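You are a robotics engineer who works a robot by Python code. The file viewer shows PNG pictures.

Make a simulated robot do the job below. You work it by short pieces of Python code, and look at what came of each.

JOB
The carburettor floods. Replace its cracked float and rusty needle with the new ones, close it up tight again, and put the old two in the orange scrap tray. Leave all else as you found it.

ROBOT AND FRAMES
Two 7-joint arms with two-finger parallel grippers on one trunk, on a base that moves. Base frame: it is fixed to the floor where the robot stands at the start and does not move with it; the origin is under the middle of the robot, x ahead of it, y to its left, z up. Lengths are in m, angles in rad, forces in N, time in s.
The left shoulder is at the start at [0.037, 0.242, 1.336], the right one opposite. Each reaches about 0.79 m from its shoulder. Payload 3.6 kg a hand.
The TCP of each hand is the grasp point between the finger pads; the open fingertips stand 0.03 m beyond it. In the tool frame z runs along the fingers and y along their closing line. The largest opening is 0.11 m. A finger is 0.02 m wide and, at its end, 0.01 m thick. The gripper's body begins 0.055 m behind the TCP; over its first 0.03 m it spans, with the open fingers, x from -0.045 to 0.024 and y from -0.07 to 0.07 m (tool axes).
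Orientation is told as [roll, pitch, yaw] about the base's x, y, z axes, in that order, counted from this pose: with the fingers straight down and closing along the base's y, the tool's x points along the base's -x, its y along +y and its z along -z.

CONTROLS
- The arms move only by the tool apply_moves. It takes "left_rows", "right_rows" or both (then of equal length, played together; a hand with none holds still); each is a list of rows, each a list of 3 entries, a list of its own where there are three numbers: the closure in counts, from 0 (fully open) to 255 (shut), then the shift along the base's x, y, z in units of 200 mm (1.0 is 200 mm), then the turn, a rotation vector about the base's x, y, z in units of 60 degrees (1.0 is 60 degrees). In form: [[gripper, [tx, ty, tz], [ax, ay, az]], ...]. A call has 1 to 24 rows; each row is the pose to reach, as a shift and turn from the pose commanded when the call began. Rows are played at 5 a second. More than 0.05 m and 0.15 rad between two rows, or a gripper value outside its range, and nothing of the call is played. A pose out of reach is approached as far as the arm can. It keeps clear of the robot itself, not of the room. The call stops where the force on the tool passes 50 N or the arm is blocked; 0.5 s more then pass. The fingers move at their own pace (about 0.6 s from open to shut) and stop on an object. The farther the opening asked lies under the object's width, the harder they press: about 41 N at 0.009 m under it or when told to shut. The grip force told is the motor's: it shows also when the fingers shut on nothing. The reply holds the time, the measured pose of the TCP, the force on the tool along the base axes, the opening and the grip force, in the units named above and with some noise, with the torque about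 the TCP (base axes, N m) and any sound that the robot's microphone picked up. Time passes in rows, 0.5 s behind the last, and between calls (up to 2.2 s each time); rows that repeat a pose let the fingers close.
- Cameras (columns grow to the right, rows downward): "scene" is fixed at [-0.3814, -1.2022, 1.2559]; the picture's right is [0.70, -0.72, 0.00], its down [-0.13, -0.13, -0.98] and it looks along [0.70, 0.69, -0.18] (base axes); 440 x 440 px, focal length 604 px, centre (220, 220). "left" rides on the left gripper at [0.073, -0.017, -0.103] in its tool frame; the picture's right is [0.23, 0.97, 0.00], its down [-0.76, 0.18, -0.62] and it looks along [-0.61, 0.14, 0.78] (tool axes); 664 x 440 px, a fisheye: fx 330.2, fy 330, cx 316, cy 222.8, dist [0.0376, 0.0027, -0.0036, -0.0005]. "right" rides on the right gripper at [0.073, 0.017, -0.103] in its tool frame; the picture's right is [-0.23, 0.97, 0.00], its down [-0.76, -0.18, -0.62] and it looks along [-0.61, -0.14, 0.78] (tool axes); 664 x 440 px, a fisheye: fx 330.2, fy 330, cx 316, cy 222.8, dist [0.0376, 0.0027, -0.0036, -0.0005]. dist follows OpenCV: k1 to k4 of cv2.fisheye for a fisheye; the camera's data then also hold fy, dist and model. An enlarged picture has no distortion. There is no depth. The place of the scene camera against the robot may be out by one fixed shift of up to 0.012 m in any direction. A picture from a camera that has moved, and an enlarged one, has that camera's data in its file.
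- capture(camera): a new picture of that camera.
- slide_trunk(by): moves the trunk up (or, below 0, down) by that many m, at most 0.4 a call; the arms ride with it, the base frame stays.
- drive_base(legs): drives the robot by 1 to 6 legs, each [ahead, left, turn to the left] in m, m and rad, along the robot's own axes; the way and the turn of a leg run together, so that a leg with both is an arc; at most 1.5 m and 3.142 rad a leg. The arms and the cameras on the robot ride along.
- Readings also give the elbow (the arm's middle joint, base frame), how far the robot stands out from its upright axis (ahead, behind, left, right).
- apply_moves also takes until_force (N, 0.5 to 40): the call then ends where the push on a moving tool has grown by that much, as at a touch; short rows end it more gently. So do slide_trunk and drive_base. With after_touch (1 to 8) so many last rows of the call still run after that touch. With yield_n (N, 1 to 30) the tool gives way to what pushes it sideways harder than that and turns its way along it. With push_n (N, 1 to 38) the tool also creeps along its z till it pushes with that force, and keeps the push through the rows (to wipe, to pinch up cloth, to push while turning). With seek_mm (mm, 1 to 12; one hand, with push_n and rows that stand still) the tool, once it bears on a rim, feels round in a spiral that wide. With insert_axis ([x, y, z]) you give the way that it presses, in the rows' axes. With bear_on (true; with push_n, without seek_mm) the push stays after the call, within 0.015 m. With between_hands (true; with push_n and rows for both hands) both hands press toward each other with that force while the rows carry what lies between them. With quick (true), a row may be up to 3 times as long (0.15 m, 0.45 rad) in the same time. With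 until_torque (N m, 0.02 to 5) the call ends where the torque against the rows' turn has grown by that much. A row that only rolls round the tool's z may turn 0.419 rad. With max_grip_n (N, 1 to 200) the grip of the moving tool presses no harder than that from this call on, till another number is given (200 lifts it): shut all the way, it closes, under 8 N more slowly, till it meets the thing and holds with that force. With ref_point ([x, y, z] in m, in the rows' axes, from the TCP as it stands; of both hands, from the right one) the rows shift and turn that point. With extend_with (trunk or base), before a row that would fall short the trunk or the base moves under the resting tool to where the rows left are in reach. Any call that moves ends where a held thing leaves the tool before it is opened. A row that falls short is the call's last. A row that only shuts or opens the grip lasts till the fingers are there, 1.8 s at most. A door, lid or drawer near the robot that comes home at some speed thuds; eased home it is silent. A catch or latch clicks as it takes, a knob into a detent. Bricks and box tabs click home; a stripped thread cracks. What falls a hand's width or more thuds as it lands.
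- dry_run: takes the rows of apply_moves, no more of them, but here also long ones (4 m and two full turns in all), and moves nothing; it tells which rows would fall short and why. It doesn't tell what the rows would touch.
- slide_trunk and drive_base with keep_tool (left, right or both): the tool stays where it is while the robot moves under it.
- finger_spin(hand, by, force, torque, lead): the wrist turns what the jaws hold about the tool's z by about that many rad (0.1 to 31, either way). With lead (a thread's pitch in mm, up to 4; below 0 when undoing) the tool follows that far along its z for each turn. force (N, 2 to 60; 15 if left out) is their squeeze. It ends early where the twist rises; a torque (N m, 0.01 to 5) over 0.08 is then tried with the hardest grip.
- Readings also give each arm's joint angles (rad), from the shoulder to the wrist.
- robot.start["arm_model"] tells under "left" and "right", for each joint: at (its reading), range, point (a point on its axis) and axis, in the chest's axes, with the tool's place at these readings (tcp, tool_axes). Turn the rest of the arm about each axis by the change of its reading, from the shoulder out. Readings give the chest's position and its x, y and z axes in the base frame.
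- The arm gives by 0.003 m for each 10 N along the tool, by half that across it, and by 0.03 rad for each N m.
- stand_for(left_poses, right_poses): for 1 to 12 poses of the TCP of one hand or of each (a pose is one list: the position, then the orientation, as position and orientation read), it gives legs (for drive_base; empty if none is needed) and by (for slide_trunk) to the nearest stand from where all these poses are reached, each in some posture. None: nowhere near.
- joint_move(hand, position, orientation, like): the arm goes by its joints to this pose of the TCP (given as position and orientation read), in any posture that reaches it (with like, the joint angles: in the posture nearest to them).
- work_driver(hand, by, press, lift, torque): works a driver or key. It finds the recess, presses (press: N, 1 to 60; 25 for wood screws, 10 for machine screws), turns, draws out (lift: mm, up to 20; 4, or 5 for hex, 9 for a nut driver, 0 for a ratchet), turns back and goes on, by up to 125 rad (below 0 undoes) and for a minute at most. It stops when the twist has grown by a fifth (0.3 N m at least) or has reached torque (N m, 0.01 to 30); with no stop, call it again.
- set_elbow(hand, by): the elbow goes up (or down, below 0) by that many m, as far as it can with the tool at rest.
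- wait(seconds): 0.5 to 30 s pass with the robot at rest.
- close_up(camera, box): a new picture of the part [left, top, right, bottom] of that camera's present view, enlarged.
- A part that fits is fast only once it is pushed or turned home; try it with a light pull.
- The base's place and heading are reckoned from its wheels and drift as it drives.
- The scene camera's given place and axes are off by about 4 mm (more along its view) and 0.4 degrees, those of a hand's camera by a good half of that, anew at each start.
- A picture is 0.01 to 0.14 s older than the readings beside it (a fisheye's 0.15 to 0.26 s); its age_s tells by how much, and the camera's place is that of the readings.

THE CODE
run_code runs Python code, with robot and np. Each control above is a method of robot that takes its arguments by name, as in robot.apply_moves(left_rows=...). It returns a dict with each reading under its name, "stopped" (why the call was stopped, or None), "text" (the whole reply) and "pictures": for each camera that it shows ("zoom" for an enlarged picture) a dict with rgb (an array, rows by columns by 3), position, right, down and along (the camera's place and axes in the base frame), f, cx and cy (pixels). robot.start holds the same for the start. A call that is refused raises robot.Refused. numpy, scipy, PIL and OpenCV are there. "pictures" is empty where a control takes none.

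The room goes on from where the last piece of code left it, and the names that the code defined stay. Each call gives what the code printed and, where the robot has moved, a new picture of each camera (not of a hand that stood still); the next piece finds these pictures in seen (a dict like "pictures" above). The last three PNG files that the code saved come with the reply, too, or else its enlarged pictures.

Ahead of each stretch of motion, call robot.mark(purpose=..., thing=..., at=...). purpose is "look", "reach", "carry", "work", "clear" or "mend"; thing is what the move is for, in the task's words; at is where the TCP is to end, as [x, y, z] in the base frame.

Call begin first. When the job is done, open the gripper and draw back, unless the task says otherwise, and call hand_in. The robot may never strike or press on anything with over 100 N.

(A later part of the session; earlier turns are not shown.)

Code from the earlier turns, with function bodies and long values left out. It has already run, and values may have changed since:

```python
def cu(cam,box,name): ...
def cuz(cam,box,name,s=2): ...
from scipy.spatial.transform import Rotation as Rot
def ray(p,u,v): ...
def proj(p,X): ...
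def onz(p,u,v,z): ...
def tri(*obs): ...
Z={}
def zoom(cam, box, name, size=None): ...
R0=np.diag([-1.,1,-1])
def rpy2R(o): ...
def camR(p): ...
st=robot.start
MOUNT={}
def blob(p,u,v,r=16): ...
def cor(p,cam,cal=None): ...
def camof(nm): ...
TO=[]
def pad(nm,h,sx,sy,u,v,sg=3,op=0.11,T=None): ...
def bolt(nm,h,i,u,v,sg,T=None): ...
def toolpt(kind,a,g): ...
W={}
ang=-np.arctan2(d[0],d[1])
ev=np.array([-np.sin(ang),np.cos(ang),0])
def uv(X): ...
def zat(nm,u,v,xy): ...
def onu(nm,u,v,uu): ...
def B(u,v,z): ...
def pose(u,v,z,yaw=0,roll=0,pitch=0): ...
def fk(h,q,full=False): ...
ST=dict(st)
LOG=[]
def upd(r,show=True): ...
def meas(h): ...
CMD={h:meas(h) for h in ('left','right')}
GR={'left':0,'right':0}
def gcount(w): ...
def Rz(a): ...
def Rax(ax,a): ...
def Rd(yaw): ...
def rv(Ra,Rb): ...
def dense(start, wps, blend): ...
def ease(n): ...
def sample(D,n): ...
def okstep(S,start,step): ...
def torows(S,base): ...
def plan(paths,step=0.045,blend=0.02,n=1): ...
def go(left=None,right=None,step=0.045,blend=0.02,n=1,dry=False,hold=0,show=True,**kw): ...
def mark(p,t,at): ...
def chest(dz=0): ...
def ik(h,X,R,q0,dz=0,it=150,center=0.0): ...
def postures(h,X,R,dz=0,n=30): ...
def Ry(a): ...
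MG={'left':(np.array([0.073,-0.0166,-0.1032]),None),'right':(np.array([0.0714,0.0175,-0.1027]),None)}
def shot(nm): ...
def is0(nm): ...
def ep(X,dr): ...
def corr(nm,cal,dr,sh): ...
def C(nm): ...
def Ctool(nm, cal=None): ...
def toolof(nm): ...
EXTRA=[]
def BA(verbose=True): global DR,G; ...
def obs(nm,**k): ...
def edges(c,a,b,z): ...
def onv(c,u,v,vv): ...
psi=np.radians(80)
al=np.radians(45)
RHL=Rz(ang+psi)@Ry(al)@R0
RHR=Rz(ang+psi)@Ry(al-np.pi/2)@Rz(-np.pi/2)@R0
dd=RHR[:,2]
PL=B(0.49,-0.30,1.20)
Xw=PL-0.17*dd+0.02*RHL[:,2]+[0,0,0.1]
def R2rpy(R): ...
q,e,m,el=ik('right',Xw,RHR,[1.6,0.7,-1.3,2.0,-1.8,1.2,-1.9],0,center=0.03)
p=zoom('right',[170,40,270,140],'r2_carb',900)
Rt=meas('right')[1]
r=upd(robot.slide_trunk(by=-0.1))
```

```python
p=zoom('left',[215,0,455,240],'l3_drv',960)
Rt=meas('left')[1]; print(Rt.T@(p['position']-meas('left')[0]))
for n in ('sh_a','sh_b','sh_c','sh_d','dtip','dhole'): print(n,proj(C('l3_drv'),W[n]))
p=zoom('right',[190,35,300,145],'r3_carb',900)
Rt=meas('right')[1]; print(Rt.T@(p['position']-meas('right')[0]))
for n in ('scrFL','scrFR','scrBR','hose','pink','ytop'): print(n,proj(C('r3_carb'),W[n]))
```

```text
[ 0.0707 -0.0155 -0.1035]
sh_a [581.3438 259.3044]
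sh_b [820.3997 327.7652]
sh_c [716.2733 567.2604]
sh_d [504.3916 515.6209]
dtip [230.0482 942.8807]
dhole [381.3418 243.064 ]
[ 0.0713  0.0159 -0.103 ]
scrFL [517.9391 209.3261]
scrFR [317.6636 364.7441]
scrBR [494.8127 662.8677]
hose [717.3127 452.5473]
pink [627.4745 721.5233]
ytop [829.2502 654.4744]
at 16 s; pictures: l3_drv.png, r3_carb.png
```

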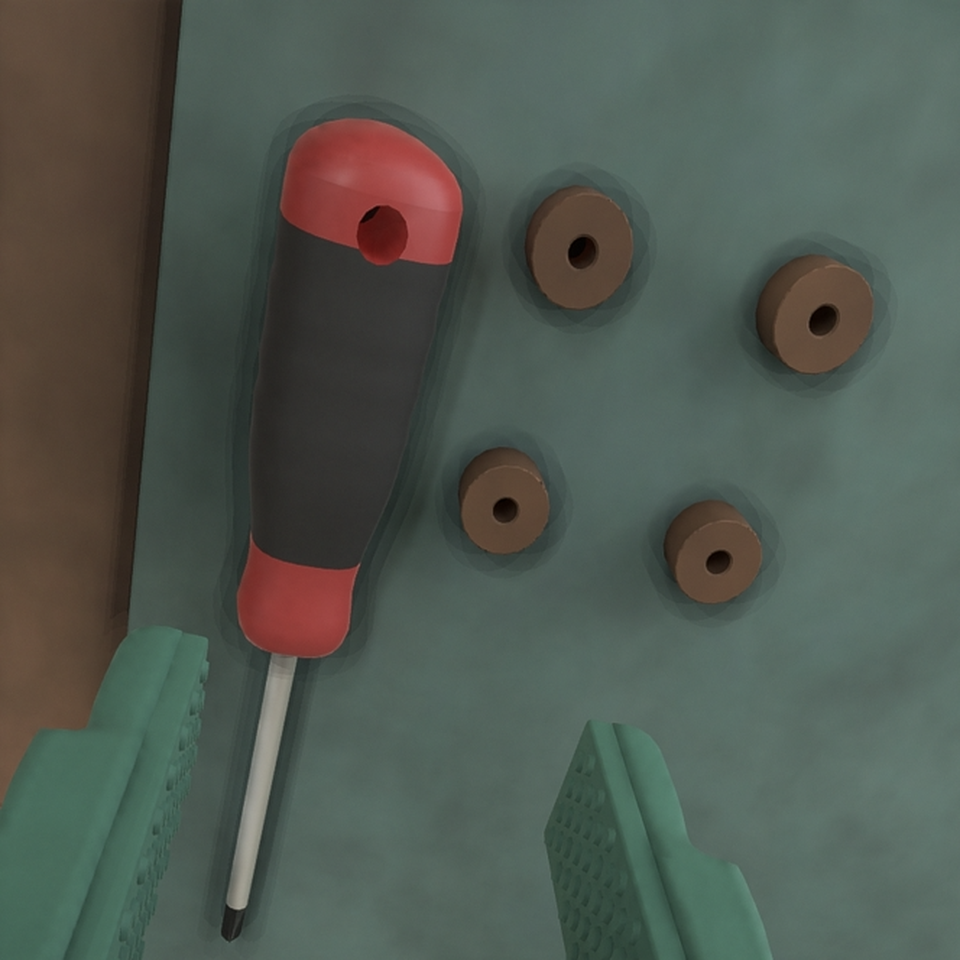

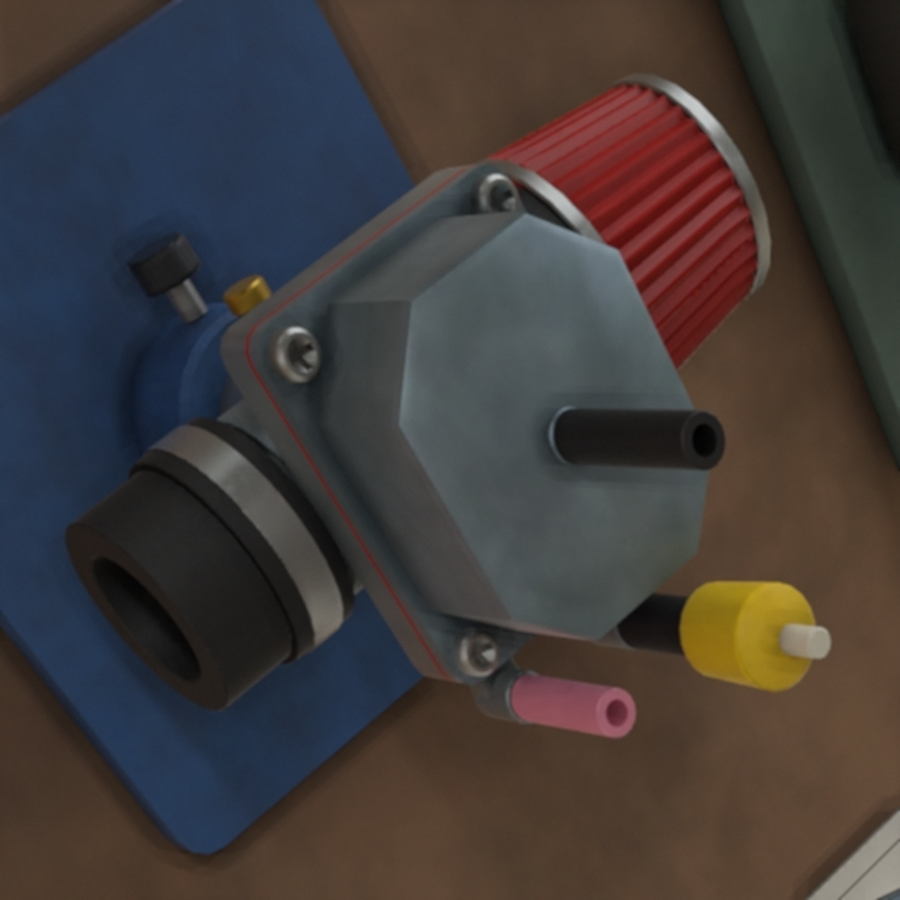

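```python
r=upd(robot.wait(seconds=1.0)); print(r['chest position'],r['chest axes'],r['robot x, y, heading'])
for h,nm,box in (('left','l4_drv',[215,0,455,240]),('right','r4_carb',[190,35,300,145])):
    p=zoom(h,box,nm,960 if h=='left' else 900); Rt=meas(h)[1]
    print(h,p['position'],Z[nm.replace('4','3')]['position'],Rt.T@(p['position']-meas(h)[0]))
    c,Rc=chest(); x,R=fk(h,ST[h+'_joint angles']); print('  fk',Rc@x+c,meas(h)[0],CMD[h][0])
for n in ('sh_a','sh_b','sh_c','sh_d','dtip','dhole'): print(n,proj(C('l4_drv'),W[n]))
for n in ('scrFL','scrFR','scrBR','hose','pink','ytop'): print(n,proj(C('r4_carb'),W[n]))
```

```text
t 16.9 stopped None
  left [0.5212, -0.1786, 1.0391] [0.003, 0.003, -0.271] F [0.0, -0.4, -0.4] T [0.05, -0.03, 0.0] op 0.05 g 0.1
  right [0.3347, -0.541, 1.3076] [0.785, 0.0, -0.445] F [0.7, 0.0, 0.2] T [0.0, 0.03, -0.01] op 0.1102 g 0.0
[0.0305, -0.3631, 1.2369] [[0.9659, -0.2361, -0.1066], [0.2374, 0.9714, 0.0], [0.1036, -0.0253, 0.9943]] [-0.0049, -0.3492, -0.234]
left [ 0.4477 -0.1738  1.1425] [ 0.447  -0.1751  1.1441] [ 0.0724 -0.0147 -0.1032]
  fk [ 0.5206 -0.1803  1.0401] [ 0.5212 -0.1786  1.0391] [ 0.521  -0.1798  1.04  ]
right [ 0.2429 -0.5657  1.3901] [ 0.2435 -0.5649  1.391 ] [ 0.0722  0.0146 -0.102 ]
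  fk [ 0.3351 -0.5415  1.306 ] [ 0.3347 -0.541   1.3076] [ 0.3352 -0.5407  1.3061]
sh_a [575.4338 258.0958]
sh_b [816.4776 326.9427]
sh_c [712.3426 568.1836]
sh_d [498.8786 516.3495]
dtip [224.8764 945.9525]
dhole [373.2646 241.6244]
scrFL [524.2144 215.2742]
scrFR [324.5131 370.4918]
scrBR [500.8942 667.9903]
hose [724.1223 457.721 ]
pink [633.4412 726.4443]
ytop [835.146  659.2937]
at 17 s; pictures: scene, l4_drv.png, r4_carb.png
```

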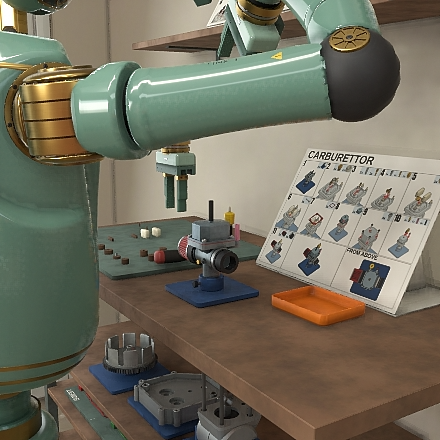

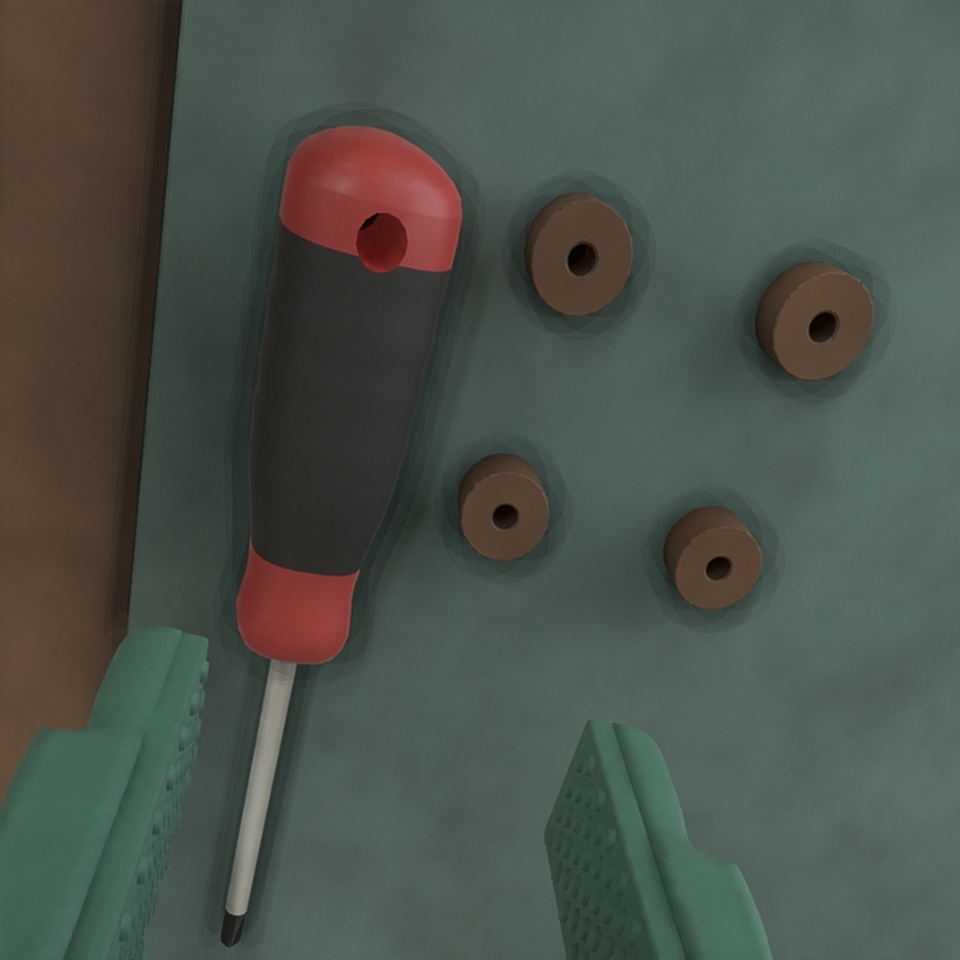

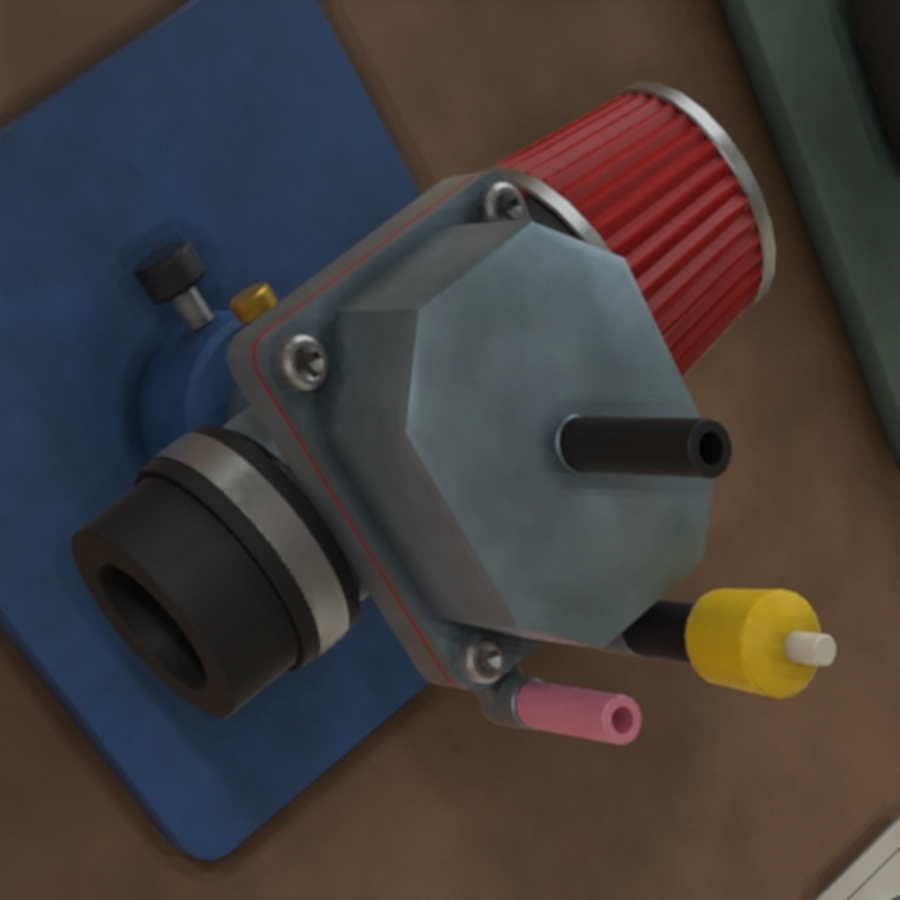

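```python
def fkpose(h,lg=None):
    lg=lg or ST; x,R=fk(h,lg[h+'_joint angles']); Rc=np.array(lg['chest axes']).T; U,_,Vt=np.linalg.svd(Rc@R); return Rc@x+np.array(lg['chest position']),U@Vt
def avg(Ts,w=None): 
    w=np.ones(len(Ts)) if w is None else np.array(w,float)
    return np.average([t[0] for t in Ts],0,w),Rot.from_matrix([t[1] for t in Ts]).mean(w).as_matrix()
def rd(h,lg): return np.array(lg[h+'_position']),rpy2R(lg[h+'_orientation'])
MG['left']=(np.array([0.0727,-0.0166,-0.1031]),MG['left'][1]); MG['right']=(np.array([0.0724,0.0166,-0.1027]),MG['right'][1])
print([(lg['time_s']) for lg in LOG])
TS={}; SIG={}
TS['l']=avg([rd('left',st),fkpose('left',st),toolof('l_mat')]); TS['r']=avg([rd('right',st),fkpose('right',st),toolof('r_mat')])
TS['l1']=avg([rd('left',LOG[1]),fkpose('left',LOG[1]),fkpose('left',LOG[2]),toolof('l1_drv')])
TS['r2']=avg([rd('right',LOG[2]),fkpose('right',LOG[2]),toolof('r2_drv')]); SIG['r2']=2.5
TS['l4']=avg([meas('left'),fkpose('left'),toolof('l4_drv'),CMD['left']]); TS['r4']=avg([meas('right'),fkpose('right'),toolof('r4_carb'),CMD['right']],[1,1,1,2])
def corr(nm,cal,dr,sh):
    p=Z[nm]; cam=camof(nm); c=cal[cam]
    if cam=='scene': R=camR(p); o=np.array(p['position'])
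    else: T=TS[shot(nm)]; R=T[1]@MG[cam][1]; o=T[0]+T[1]@MG[cam][0]
    o=o+R@c[:3]; R2=R@Rot.from_rotvec(c[3:]).as_matrix()
    if is0(nm): o=ep(o,dr); R2=Rz(dr[2])@R2
    if shot(nm) in sh: d=sh[shot(nm)]*SIG.get(shot(nm),1); o=o+d[:3]; R2=Rot.from_rotvec(d[3:]).as_matrix()@R2
    q={k:p[k] for k in p if k in('f','fy','cx','cy','dist','model')}; q['position']=o; q['right'],q['down'],q['along']=R2.T
    return q
for i,t in enumerate(TO):
    if t[0] in('s_rf','s_lf'): TO[i]=(t[0],TS['r' if t[0]=='s_rf' else 'l'])+t[2:]
obs('l4_drv',sh_a=(583,258),sh_b=(823,326),sh_c=(718,568),sh_d=(505,516),dtip=(229,946),dhole=(382,242))
obs('r4_carb',scrFL=(510,204),scrFR=(310,362),scrBR=(489,661),hose=(711,448),pink=(622,719),ytop=(824,649))
pad('l4_drv','left',1,1,589,719,2,0.05); pad('l4_drv','left',-1,1,543,834,2,0.05); pad('l4_drv','left',1,-1,208,637,2,0.05)
s=BA()
for n in W: print(n,uv(W[n]))
for h in CMD: print(h,[np.round((t[0]-CMD[h][0])*1000,1) for t in (meas(h),fkpose(h),toolof('l4_drv' if h=='left' else 'r4_carb'))],[np.round(rv(CMD[h][1],t[1])*1000,1) for t in (meas(h),fkpose(h),toolof('l4_drv' if h=='left' else 'r4_carb'))])
```

```text
[7.6, 9.9, 14.1, 15.9, 16.9]
rms 0.35 []
{'scene': array([-0.0019,  0.0111, -0.0059, -0.0027,  0.0009,  0.0025]), 'left': array([ 0.0013, -0.0026,  0.0017,  0.0008, -0.001 , -0.0006]), 'right': array([ 0.0015, -0.0008, -0.0002,  0.    , -0.0016,  0.0002])} [ 0.0099  0.0009  0.0299  0.046   0.0252  0.0234 -0.0645] [-0.0009 -0.0023 -0.0059]
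{'l': array([-0. , -0. ,  0.3, -0.7, -0.1,  0.5]), 'l1': array([ 0.1, -0.1, -0.1,  0. , -0.1, -0.3]), 'r': array([ 0.1, -0. ,  0. , -0.1, -0.1, -0.2]), 'r2': array([-0.4, -0.2, -0.1, -0.9,  0.9,  1.6]), 'l4': array([-0.2,  0.1, -0. ,  0.1,  0.2,  0.1]), 'r4': array([ 0.3,  0. ,  0.1,  0.2, -0.5, -0.2])}
pinholder [ 0.434  -0.0028  0.902 ]
needle [0.4343 0.0523 0.9043]
h3 [0.4344 0.107  0.9001]
h4 [0.4348 0.162  0.9011]
h6 [0.4356 0.2716 0.9   ]
sh_a [ 0.4987 -0.0082  0.904 ]
sh_b [0.4991 0.0417 0.904 ]
sh_c [0.5491 0.0414 0.904 ]
sh_d [ 0.5487 -0.0086  0.904 ]
scrFL [ 0.4783 -0.2411  0.997 ]
ytop [ 0.5629 -0.2492  1.046 ]
pink [ 0.561  -0.2809  1.016 ]
hose [ 0.5105 -0.2667  1.0654]
scrBL [ 0.5406 -0.2392  0.997 ]
scrFR [ 0.4805 -0.2935  0.9971]
scrBR [ 0.5426 -0.2916  0.997 ]
dtip [ 0.6925 -0.0509  0.8957]
dhole [ 0.5025 -0.0461  0.9218]
left [array([ 0.2,  1.2, -0.9]), array([-0.4, -0.6,  0.1]), array([ 1.1,  2.9, -0.7])] [array([ 3.7,  2.1, -2.3]), array([ 1.9,  1.3, -2.2]), array([ 3.2,  0.8, -1.7])]
right [array([-0.5, -0.3,  1.5]), array([-0. , -0.9, -0.1]), array([-0.5, -0.9, -0.1])] [array([-0.4,  0.2, -1.8]), array([ 1.6, -2.3, -0.2]), array([ 2.4, -2.3, -1. ])]
at 17 s; pictures: none, as the robot has not moved
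```

```python
c=C('l4_drv')
for a,b,z in (((281,207),(455,262),0.9065),((250,400),(414,440),0.9045),((250,548),(358,570),0.903),((238,608),(350,632),0.902),((270,670),(296,675),0.901),((226,908),(248,913),0.897)): print(edges(c,a,b,z))
CMD['left']=(CMD['left'][0]+[0.0002,0.0005,-0.0002],Rot.from_rotvec([0.0028,0.0014,-0.002]).as_matrix()@CMD['left'][1])
RDG=Rz(ang-0.008)@Ry(0.056)@R0
AXG=B(0.574,-0.0497,0.9027)
XDG=AXG-0.0205*RDG[:,2]
mark('reach','screwdriver',XDG)
r=go(left=[(XDG+[0,0,0.045],RDG,gcount(0.04)),(XDG,RDG)],step=0.025,hold=1)
```

```text
(array([ 0.5038, -0.0484,  0.9065]), np.float64(0.033296130563460105))
(array([ 0.5377, -0.0488,  0.9045]), np.float64(0.03436937733114627))
(array([ 0.5684, -0.0495,  0.903 ]), np.float64(0.024461253088731365))
(array([ 0.5836, -0.0492,  0.902 ]), np.float64(0.026469172255297616))
(array([ 0.598 , -0.0497,  0.901 ]), np.float64(0.006349496896463144))
(array([ 0.6775, -0.0505,  0.897 ]), np.float64(0.006474715053505096))
rows 9 t 19.0 stopped None
["left joints allow a turn about the tool's z of: [4.363, -2.094]"]
  left [0.5407, -0.2003, 0.9243] [-0.002, 0.054, -0.272] F [0.6, -0.2, 0.4] T [0.04, -0.01, 0.0] op 0.0403 g 0.1 err mm [-0.6  0.3  1.1]
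at 19 s; pictures: scene, left
```

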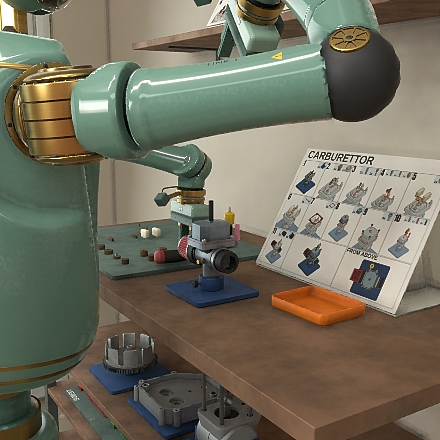

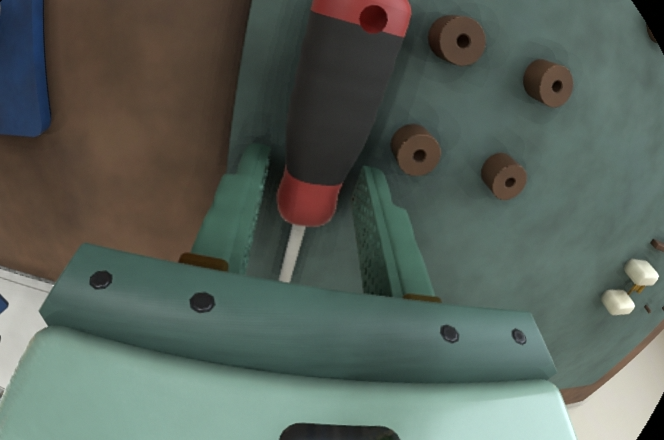

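```python
ERR={'left':[],'right':[]}
NS=[5]
def snap(h,box,tag,size=900,same=False,wcmd=3):
    if not same: NS[0]+=1
    nm='%s%d_%s'%(h[0],NS[0],tag); zoom(h,box,nm,size)
    if h!='scene' and shot(nm) not in TS:
        Ts=[meas(h),fkpose(h),toolof(nm)]
        ERR[h].append(np.r_[avg(Ts)[0]-CMD[h][0],rv(CMD[h][1],avg(Ts)[1])])
        TS[shot(nm)]=avg(Ts+[CMD[h]],[1,1.5,1,wcmd]); print(nm,'est-cmd',np.round(ERR[h][-1]*1000,1))
    else: print(nm)
    return nm
def pj(nm,*ns):
    for n in ns: print('  ',n,np.round(proj(C(nm),W[n]),1))
nm=snap('left',[370,0,590,220],'hold'); pj(nm,'sh_a','sh_b','sh_c','sh_d')
def grip(h,g,rows=1,**kw):
    r=robot.apply_moves(**{h+'_rows':[[int(g),[0,0,0],[0,0,0]]]*rows},**kw); upd(r,h); GR[h]=int(g); return r
r=grip('left',255,max_grip_n=30)
```

```text
l6_hold est-cmd [-0.3 -0.1  1.3 -3.2 -3.3  5.8]
   sh_a [297.3 351.4]
   sh_b [618.4 449.6]
   sh_c [401.4 762.4]
   sh_d [136.6 702. ]
t 19.9 stopped None
  left [0.5412, -0.1999, 0.9246] [0.0, 0.055, -0.272] F [-0.4, 0.3, 1.8] T [0.0, 0.01, 0.0] op 0.0265 g 26.8
at 20 s; pictures: scene, left, l6_hold.png
```

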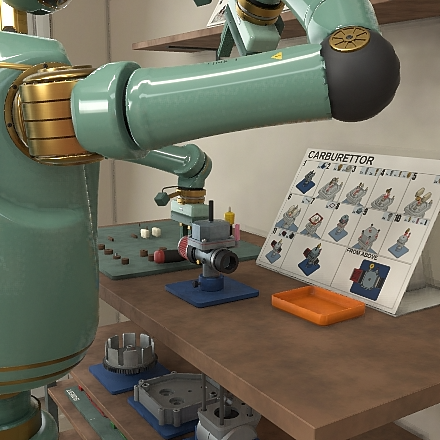

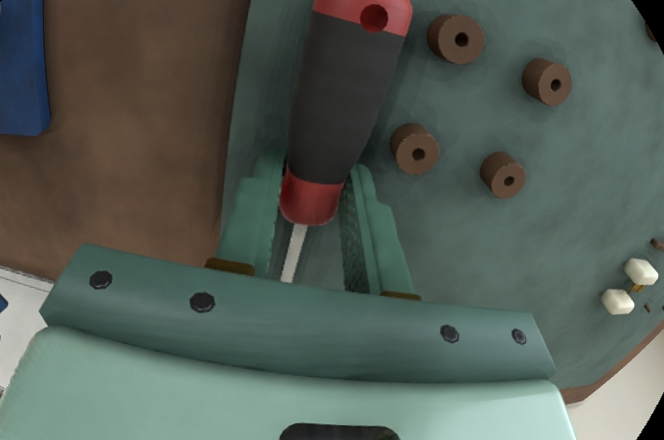

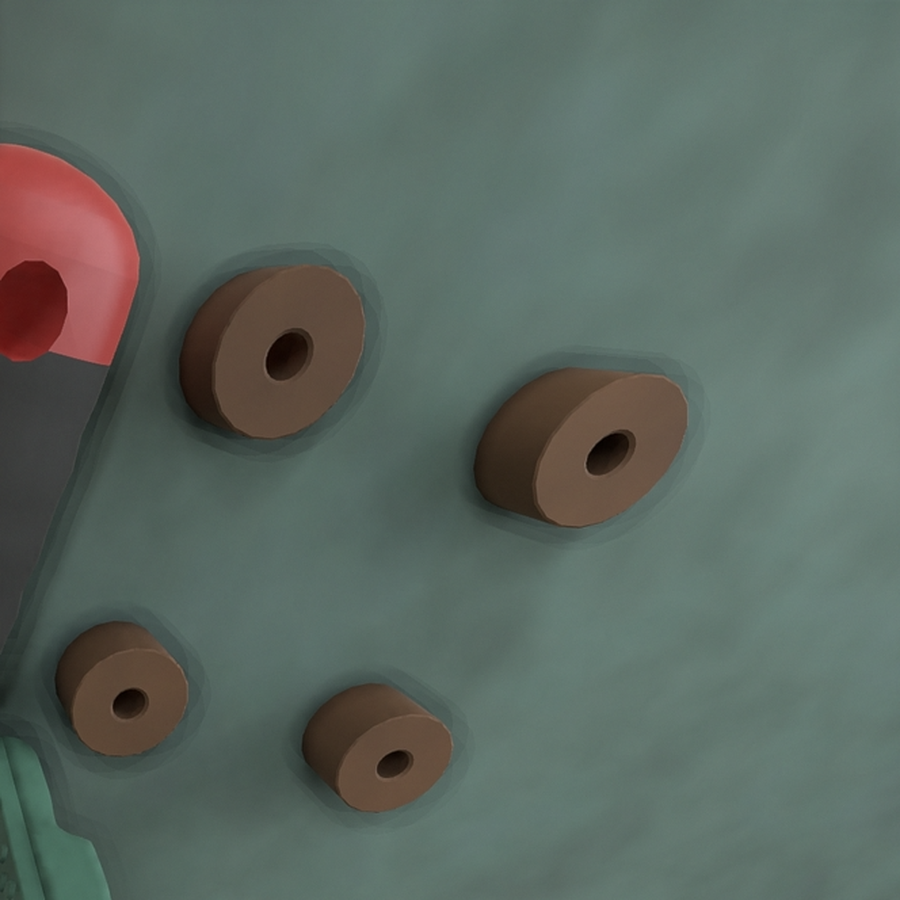

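```python
def snap(h,box,tag,size=900,same=False,wcmd=1):
    if not same: NS[0]+=1
    nm='%s%d_%s'%(h[0],NS[0],tag); zoom(h,box,nm,size)
    if h!='scene' and shot(nm) not in TS:
        Ts=[meas(h),fkpose(h),toolof(nm)]
        ERR[h].append(np.r_[avg(Ts)[0]-CMD[h][0],rv(CMD[h][1],avg(Ts)[1])])
        TS[shot(nm)]=(avg(Ts+[CMD[h]],[1,1.5,1,wcmd])[0],avg(Ts)[1]); print(nm,'est-cmd',np.round(ERR[h][-1]*1000,1))
    else: print(nm)
    return nm
TS['l6']=avg([rd('left',LOG[-2]),fkpose('left',LOG[-2]),toolof('l6_hold')]); SIG['l6']=1.5
obs('l6_hold',sh_a=(289,354),sh_b=(610,453),sh_c=(395,764),sh_d=(130,703))
def mid(Ra,Rb,s): return Rot.from_rotvec(s*rv(Ra,Rb)).as_matrix()@Ra
wp=[(XDG+[0,0,0.08],RDG),(B(0.52,-0.14,1.17),mid(RDG,RHL,0.55)),(PL,RHL)]
r=go(left=wp,dry=True,blend=0.04)
if 'short' not in r['text']:
    mark('carry','screwdriver',PL)
    r=go(left=wp,right=[(CMD['right'][0],RHR,gcount(0.052))],blend=0.04,hold=2)
```

```text
16 rows: every row is in reach
rows 18 t 23.8 stopped None
["left joints allow a turn about the tool's z of: [6.283, -0.524]", "right joints allow a turn about the tool's z of: [5.061, -0.873]"]
  left [0.3925, -0.4199, 1.1996] [0.004, 0.781, 1.129] F [0.0, -0.8, -1.3] T [0.0, 0.02, -0.03] op 0.0265 g 26.8 err mm [-0.3 -0.6 -0.4]
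  right [0.3345, -0.5407, 1.3076] [0.783, 0.0, -0.444] F [0.0, -0.9, -0.8] T [0.0, 0.02, 0.01] op 0.0519 g 0.0 err mm [-0.7 -0.   1.5]
at 24 s; pictures: scene, right, left
```

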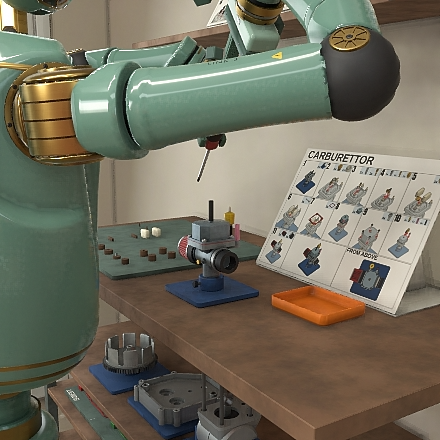

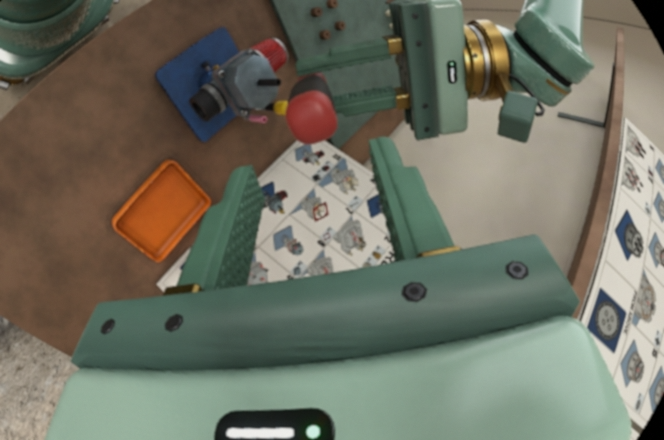

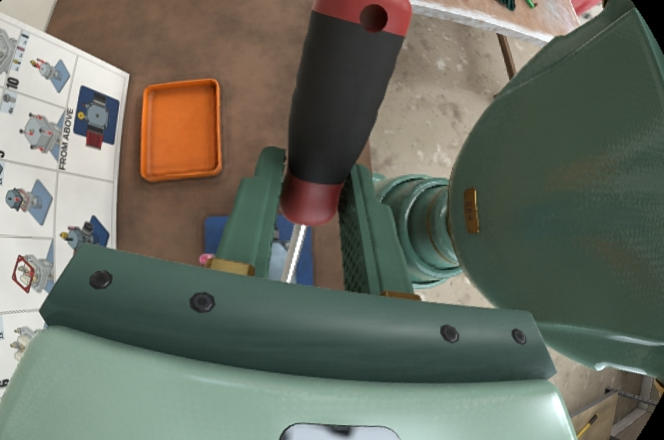

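```python
a=snap('right',[245,10,385,150],'drv')
b=snap('scene',[170,115,245,190],'drv',same=True)
c_=snap('left',[240,0,470,290],'drv',same=True)
TL=TS[shot(c_)]
for nm in (a,b,c_):
    print(nm,[np.round(proj(C(nm),TL[0]+TL[1]@[x,0,0.0215]),0) for x in (0.086,0.07,0.0,-0.02,-0.119)])
```

```text
r7_drv est-cmd [-0.2  0.7  0.2 -1.5  1.1 -0.8]
s7_drv
l7_drv est-cmd [-0.7 -0.7 -0.4  3.9  0.8 -1.8]
r7_drv [array([426., 778.]), array([429., 726.]), array([438., 554.]), array([439., 518.]), array([446., 385.])]
s7_drv [array([ 656., -116.]), array([627., -35.]), array([511., 296.]), array([480., 385.]), array([338., 788.])]
l7_drv [array([487., -53.]), array([440., 124.]), array([309., 616.]), array([285., 707.]), array([ 206., 1005.])]
at 24 s; pictures: r7_drv.png, s7_drv.png, l7_drv.png
```

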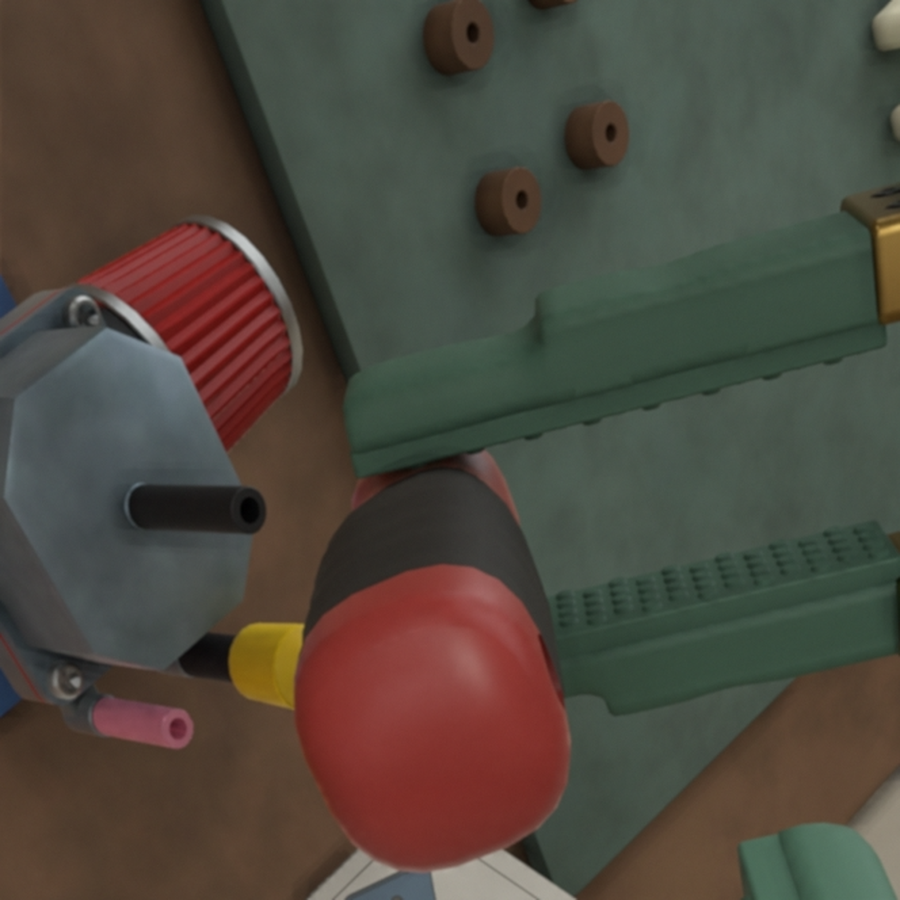

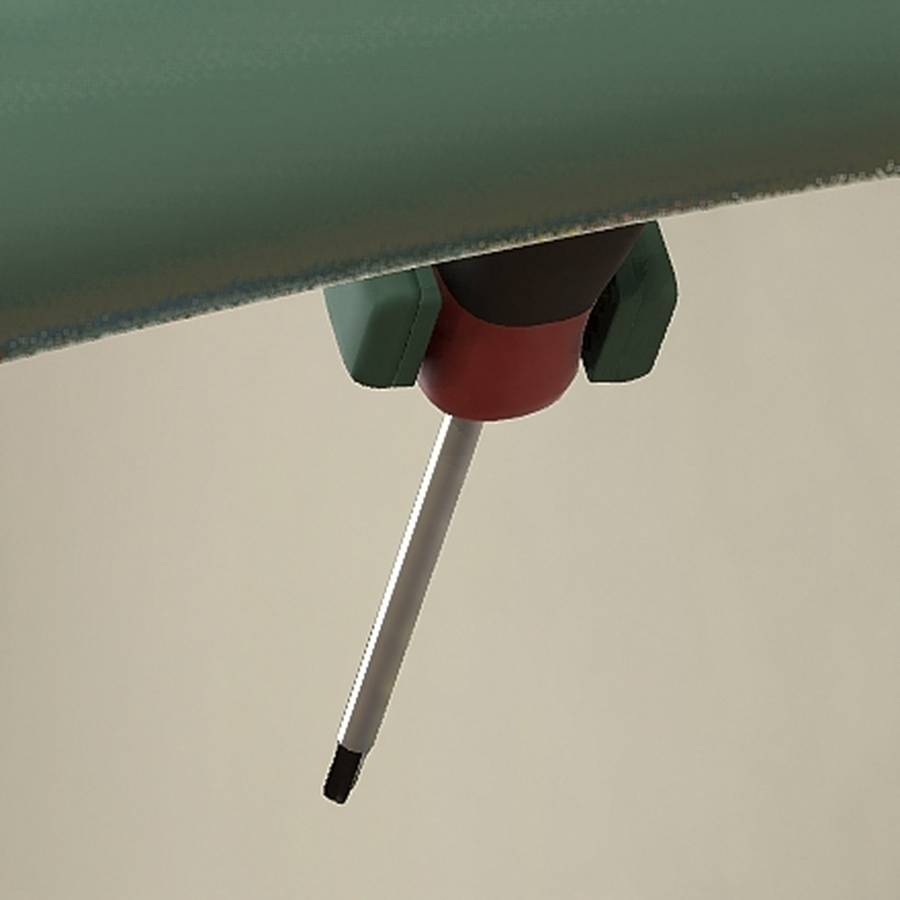

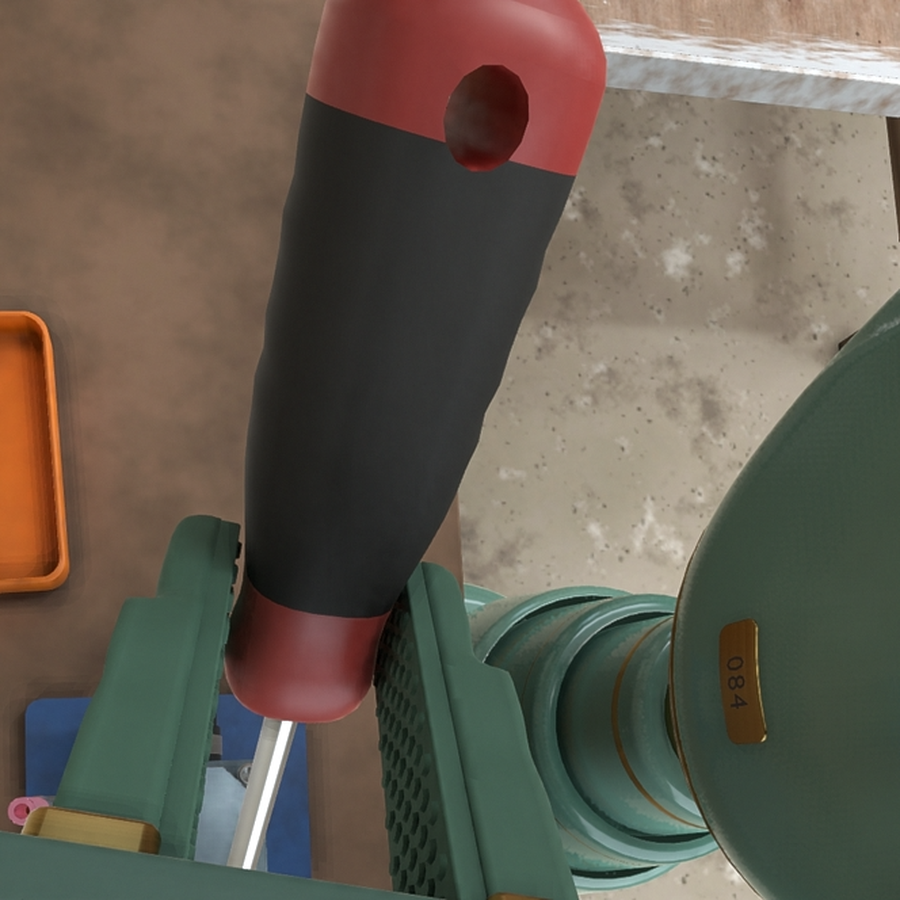

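```python
RLm=TL[1]; zR=-RLm[:,0]; b8=np.radians(8.5)
yR=-RLm[:,2]*np.cos(b8)+RLm[:,1]*np.sin(b8); RRg=np.array([np.cross(yR,zR),yR,zR]).T
print(np.degrees(np.linalg.norm(rv(RRg,RHR))))
XRg=TL[0]+RLm@[0.047,0,0.0212]
mark('reach','screwdriver',XRg)
r=go(right=[(XRg-0.085*zR,RRg),(XRg,RRg)],step=0.025,hold=1)
a=snap('right',[200,80,440,320],'in')
```

```text
8.331920646998576
rows 10 t 26.8 stopped None
["right joints allow a turn about the tool's z of: [5.585, -1.047]"]
  right [0.3716, -0.4631, 1.2177] [0.782, -0.103, -0.343] F [-0.2, 0.2, 0.2] T [0.0, -0.04, -0.02] op 0.0519 g 0.0 err mm [ 0.2  0.4 -0.1]
r8_in est-cmd [-0.6 -0.1 -0.4 -1.   0.9 -1.9]
at 27 s; pictures: scene, right, r8_in.png
```

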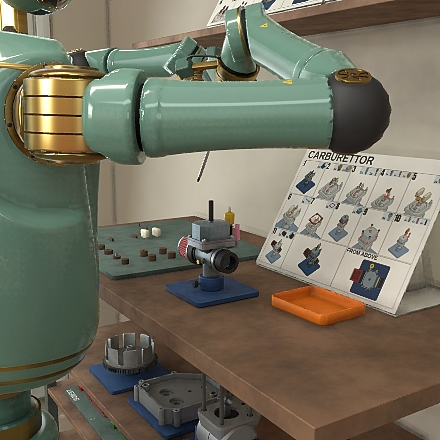

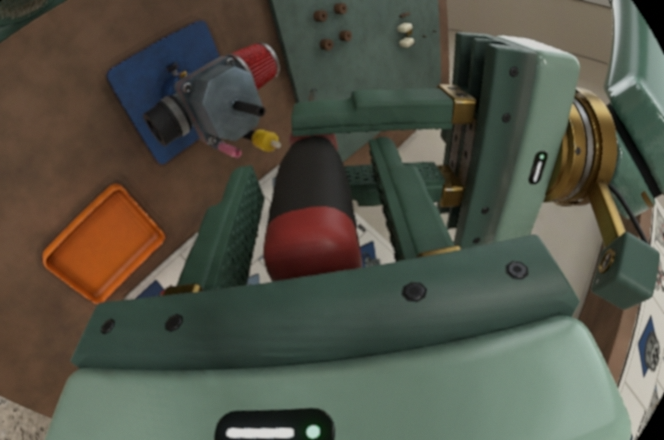

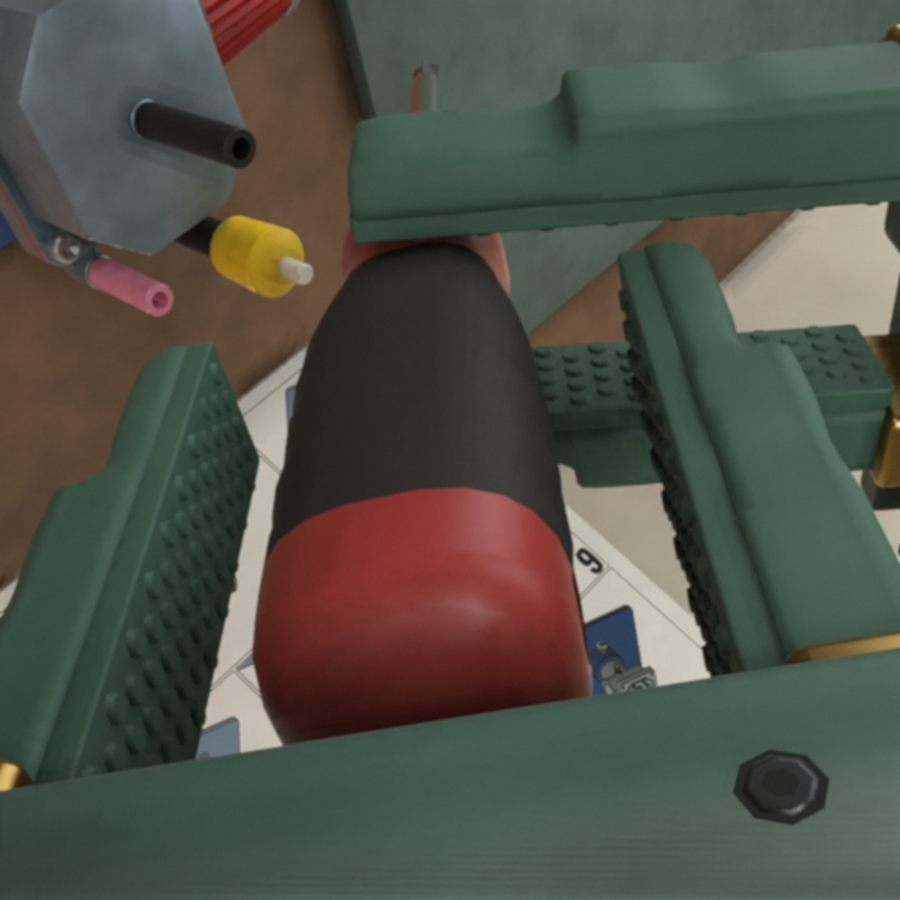

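```python
ct=Ctool(a)
print([np.round(proj(ct,[0,0,z]),0) for z in (-0.035,-0.023,0,0.03,0.045,0.169)])
for z,q1,q2 in ((-0.02,(270,552),(572,560)),(0.0,(288,440),(552,425))):
    o1,d1=ray(ct,*q1);o2,d2=ray(ct,*q2); print(o1+d1*(0-o1[0])/d1[0],o2+d2*(0-o2[0])/d2[0])
r=grip('right',255,rows=2,max_grip_n=200); print(r['left_wrist_force'],r['left_wrist_torque'])
```

```text
[array([423., 730.]), array([424., 637.]), array([426., 497.]), array([427., 364.]), array([428., 312.]), array([431.,  64.])]
[ 0.     -0.0179 -0.005 ] [ 0.      0.0152 -0.0155]
[ 0.     -0.0183  0.0179] [0.     0.0153 0.0095]
t 28.0 stopped None
  right [0.3716, -0.4646, 1.2163] [0.785, -0.105, -0.339] F [0.5, -1.0, 0.3] T [-0.05, -0.01, 0.12] op 0.0293 g 40.5
[-2.4, -0.4, -0.8] [0.0, -0.07, -0.19]
at 28 s; pictures: scene, right
```

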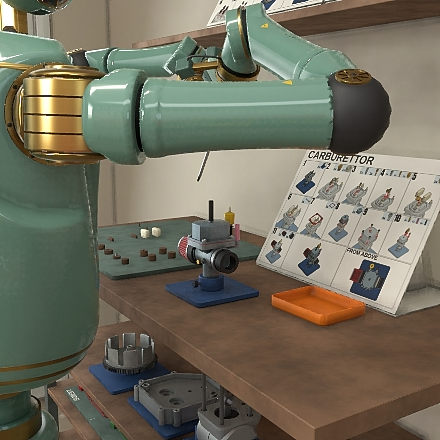

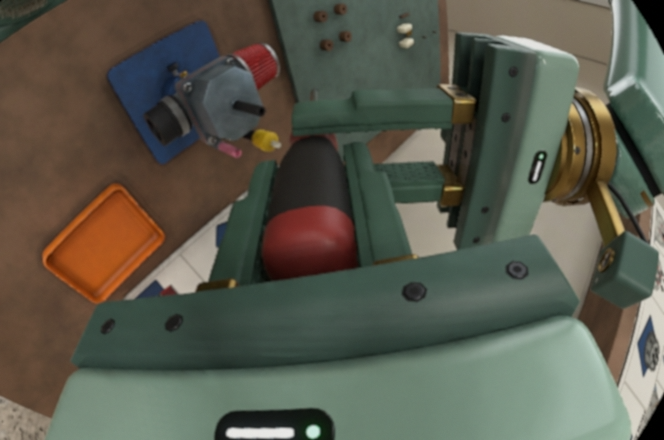

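```python
HO=dict(L=CMD['left'],R=CMD['right'])
XLw=B(0.47,-0.03,1.11); RLw=Rd(ang-0.45)
mark('clear','screwdriver',PL-0.06*RHL[:,2])
r=grip('left',gcount(0.05),rows=2)
r=go(left=[(PL-0.06*RHL[:,2],RHL)],step=0.03)
cyaw=ang+np.radians(1.8)
RV=Rd(ang-0.1); TIP=np.array([0,-0.0005,0.169])
XR=W['scrFR']+[0,0,0.012]-RV@TIP
wr=[(XR+[0,0,0.075]-0.02*ev,mid(RRg,RV,0.9)),(XR+[0,0,0.04],RV),(XR,RV)]
S=plan({'left':[(XLw,RLw)],'right':wr})
for a_,b_ in zip(S['left'],S['right']): print(np.round(uv(a_[0]),3),np.round(uv(b_[0]),3),np.round(uv(b_[0]+b_[1]@TIP),3))
r=go(left=[(XLw,RLw)],right=wr,dry=True)
```

```text
t 29.5 stopped None
  left [0.3922, -0.4201, 1.1999] [0.002, 0.783, 1.13] F [0.1, 0.1, -0.2] T [-0.03, -0.04, -0.01] op 0.0503 g 0.1
rows 4 t 30.7 stopped None
["left joints allow a turn about the tool's z of: [6.283, -0.349]"]
  left [0.411, -0.3799, 1.2422] [0.004, 0.784, 1.13] F [0.1, 0.1, -0.8] T [-0.01, 0.0, 0.02] op 0.0503 g 0.0 err mm [ 0.   1.1 -0.2]
[ 0.497 -0.254  1.24 ] [ 0.481 -0.347  1.219] [ 0.502 -0.232  1.097]
[ 0.496 -0.246  1.235] [ 0.481 -0.346  1.22 ] [ 0.501 -0.234  1.095]
[ 0.494 -0.234  1.228] [ 0.481 -0.343  1.223] [ 0.5   -0.238  1.092]
[ 0.492 -0.217  1.219] [ 0.481 -0.34   1.226] [ 0.499 -0.244  1.088]
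[ 0.491 -0.201  1.209] [ 0.481 -0.336  1.23 ] [ 0.497 -0.251  1.085]
[ 0.489 -0.185  1.2  ] [ 0.481 -0.333  1.233] [ 0.495 -0.257  1.083]
[ 0.487 -0.169  1.19 ] [ 0.481 -0.329  1.237] [ 0.493 -0.264  1.081]
[ 0.485 -0.152  1.181] [ 0.481 -0.326  1.24 ] [ 0.492 -0.272  1.081]
[ 0.483 -0.136  1.171] [ 0.481 -0.322  1.244] [ 0.489 -0.279  1.081]
[ 0.481 -0.12   1.162] [ 0.481 -0.319  1.247] [ 0.487 -0.287  1.081]
[ 0.479 -0.103  1.153] [ 0.481 -0.315  1.25 ] [ 0.485 -0.295  1.083]
[ 0.477 -0.087  1.143] [ 0.481 -0.309  1.245] [ 0.483 -0.299  1.076]
[ 0.475 -0.071  1.134] [ 0.481 -0.3    1.229] [ 0.481 -0.296  1.06 ]
[ 0.473 -0.054  1.124] [ 0.481 -0.294  1.209] [ 0.48  -0.294  1.04 ]
[ 0.471 -0.042  1.117] [ 0.481 -0.293  1.194] [ 0.48  -0.294  1.025]
[ 0.47  -0.034  1.112] [ 0.481 -0.293  1.183] [ 0.48  -0.294  1.014]
[ 0.47 -0.03  1.11] [ 0.481 -0.293  1.178] [ 0.48  -0.294  1.009]
17 rows: every row is in reach
at 31 s; pictures: scene, left
```

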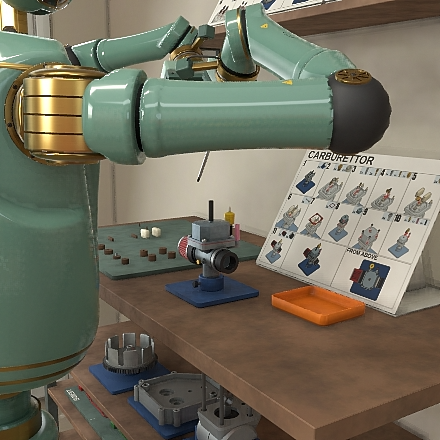

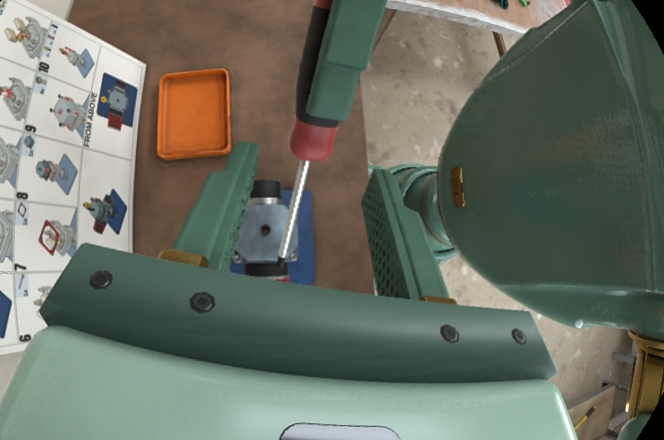

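```python
a=snap('left',[220,175,320,275],'carb'); pj(a,'scrFL','scrFR','scrBL','scrBR','hose')
mark('carry','screwdriver',XR)
r=go(left=[(XLw,RLw)],right=wr,hold=2)
```

```text
l9_carb est-cmd [-0.1  0.4  0.5  2.8  1.3 -1.3]
   scrFL [690.7 723. ]
   scrFR [672.2 316.9]
   scrBL [192.1 743.9]
   scrBR [180.7 326.9]
   hose [447.5 480.7]
rows 19 t 34.7 stopped None
["left joints allow a turn about the tool's z of: [4.712, -1.92]", "right joints allow a turn about the tool's z of: [5.585, -0.873]"]
  left [0.4434, -0.152, 1.1108] [-0.004, -0.006, -0.719] F [-0.1, -0.4, 0.1] T [0.0, -0.03, 0.02] op 0.0503 g 0.1 err mm [-1.8  1.7  0.8]
  right [0.3853, -0.4106, 1.1782] [0.005, 0.0, -0.365] F [0.7, -0.3, -1.5] T [-0.01, 0.01, 0.01] op 0.0293 g 41.2 err mm [-0.2 -0.5  0.1]
at 35 s; pictures: scene, right, left, l9_carb.png
```

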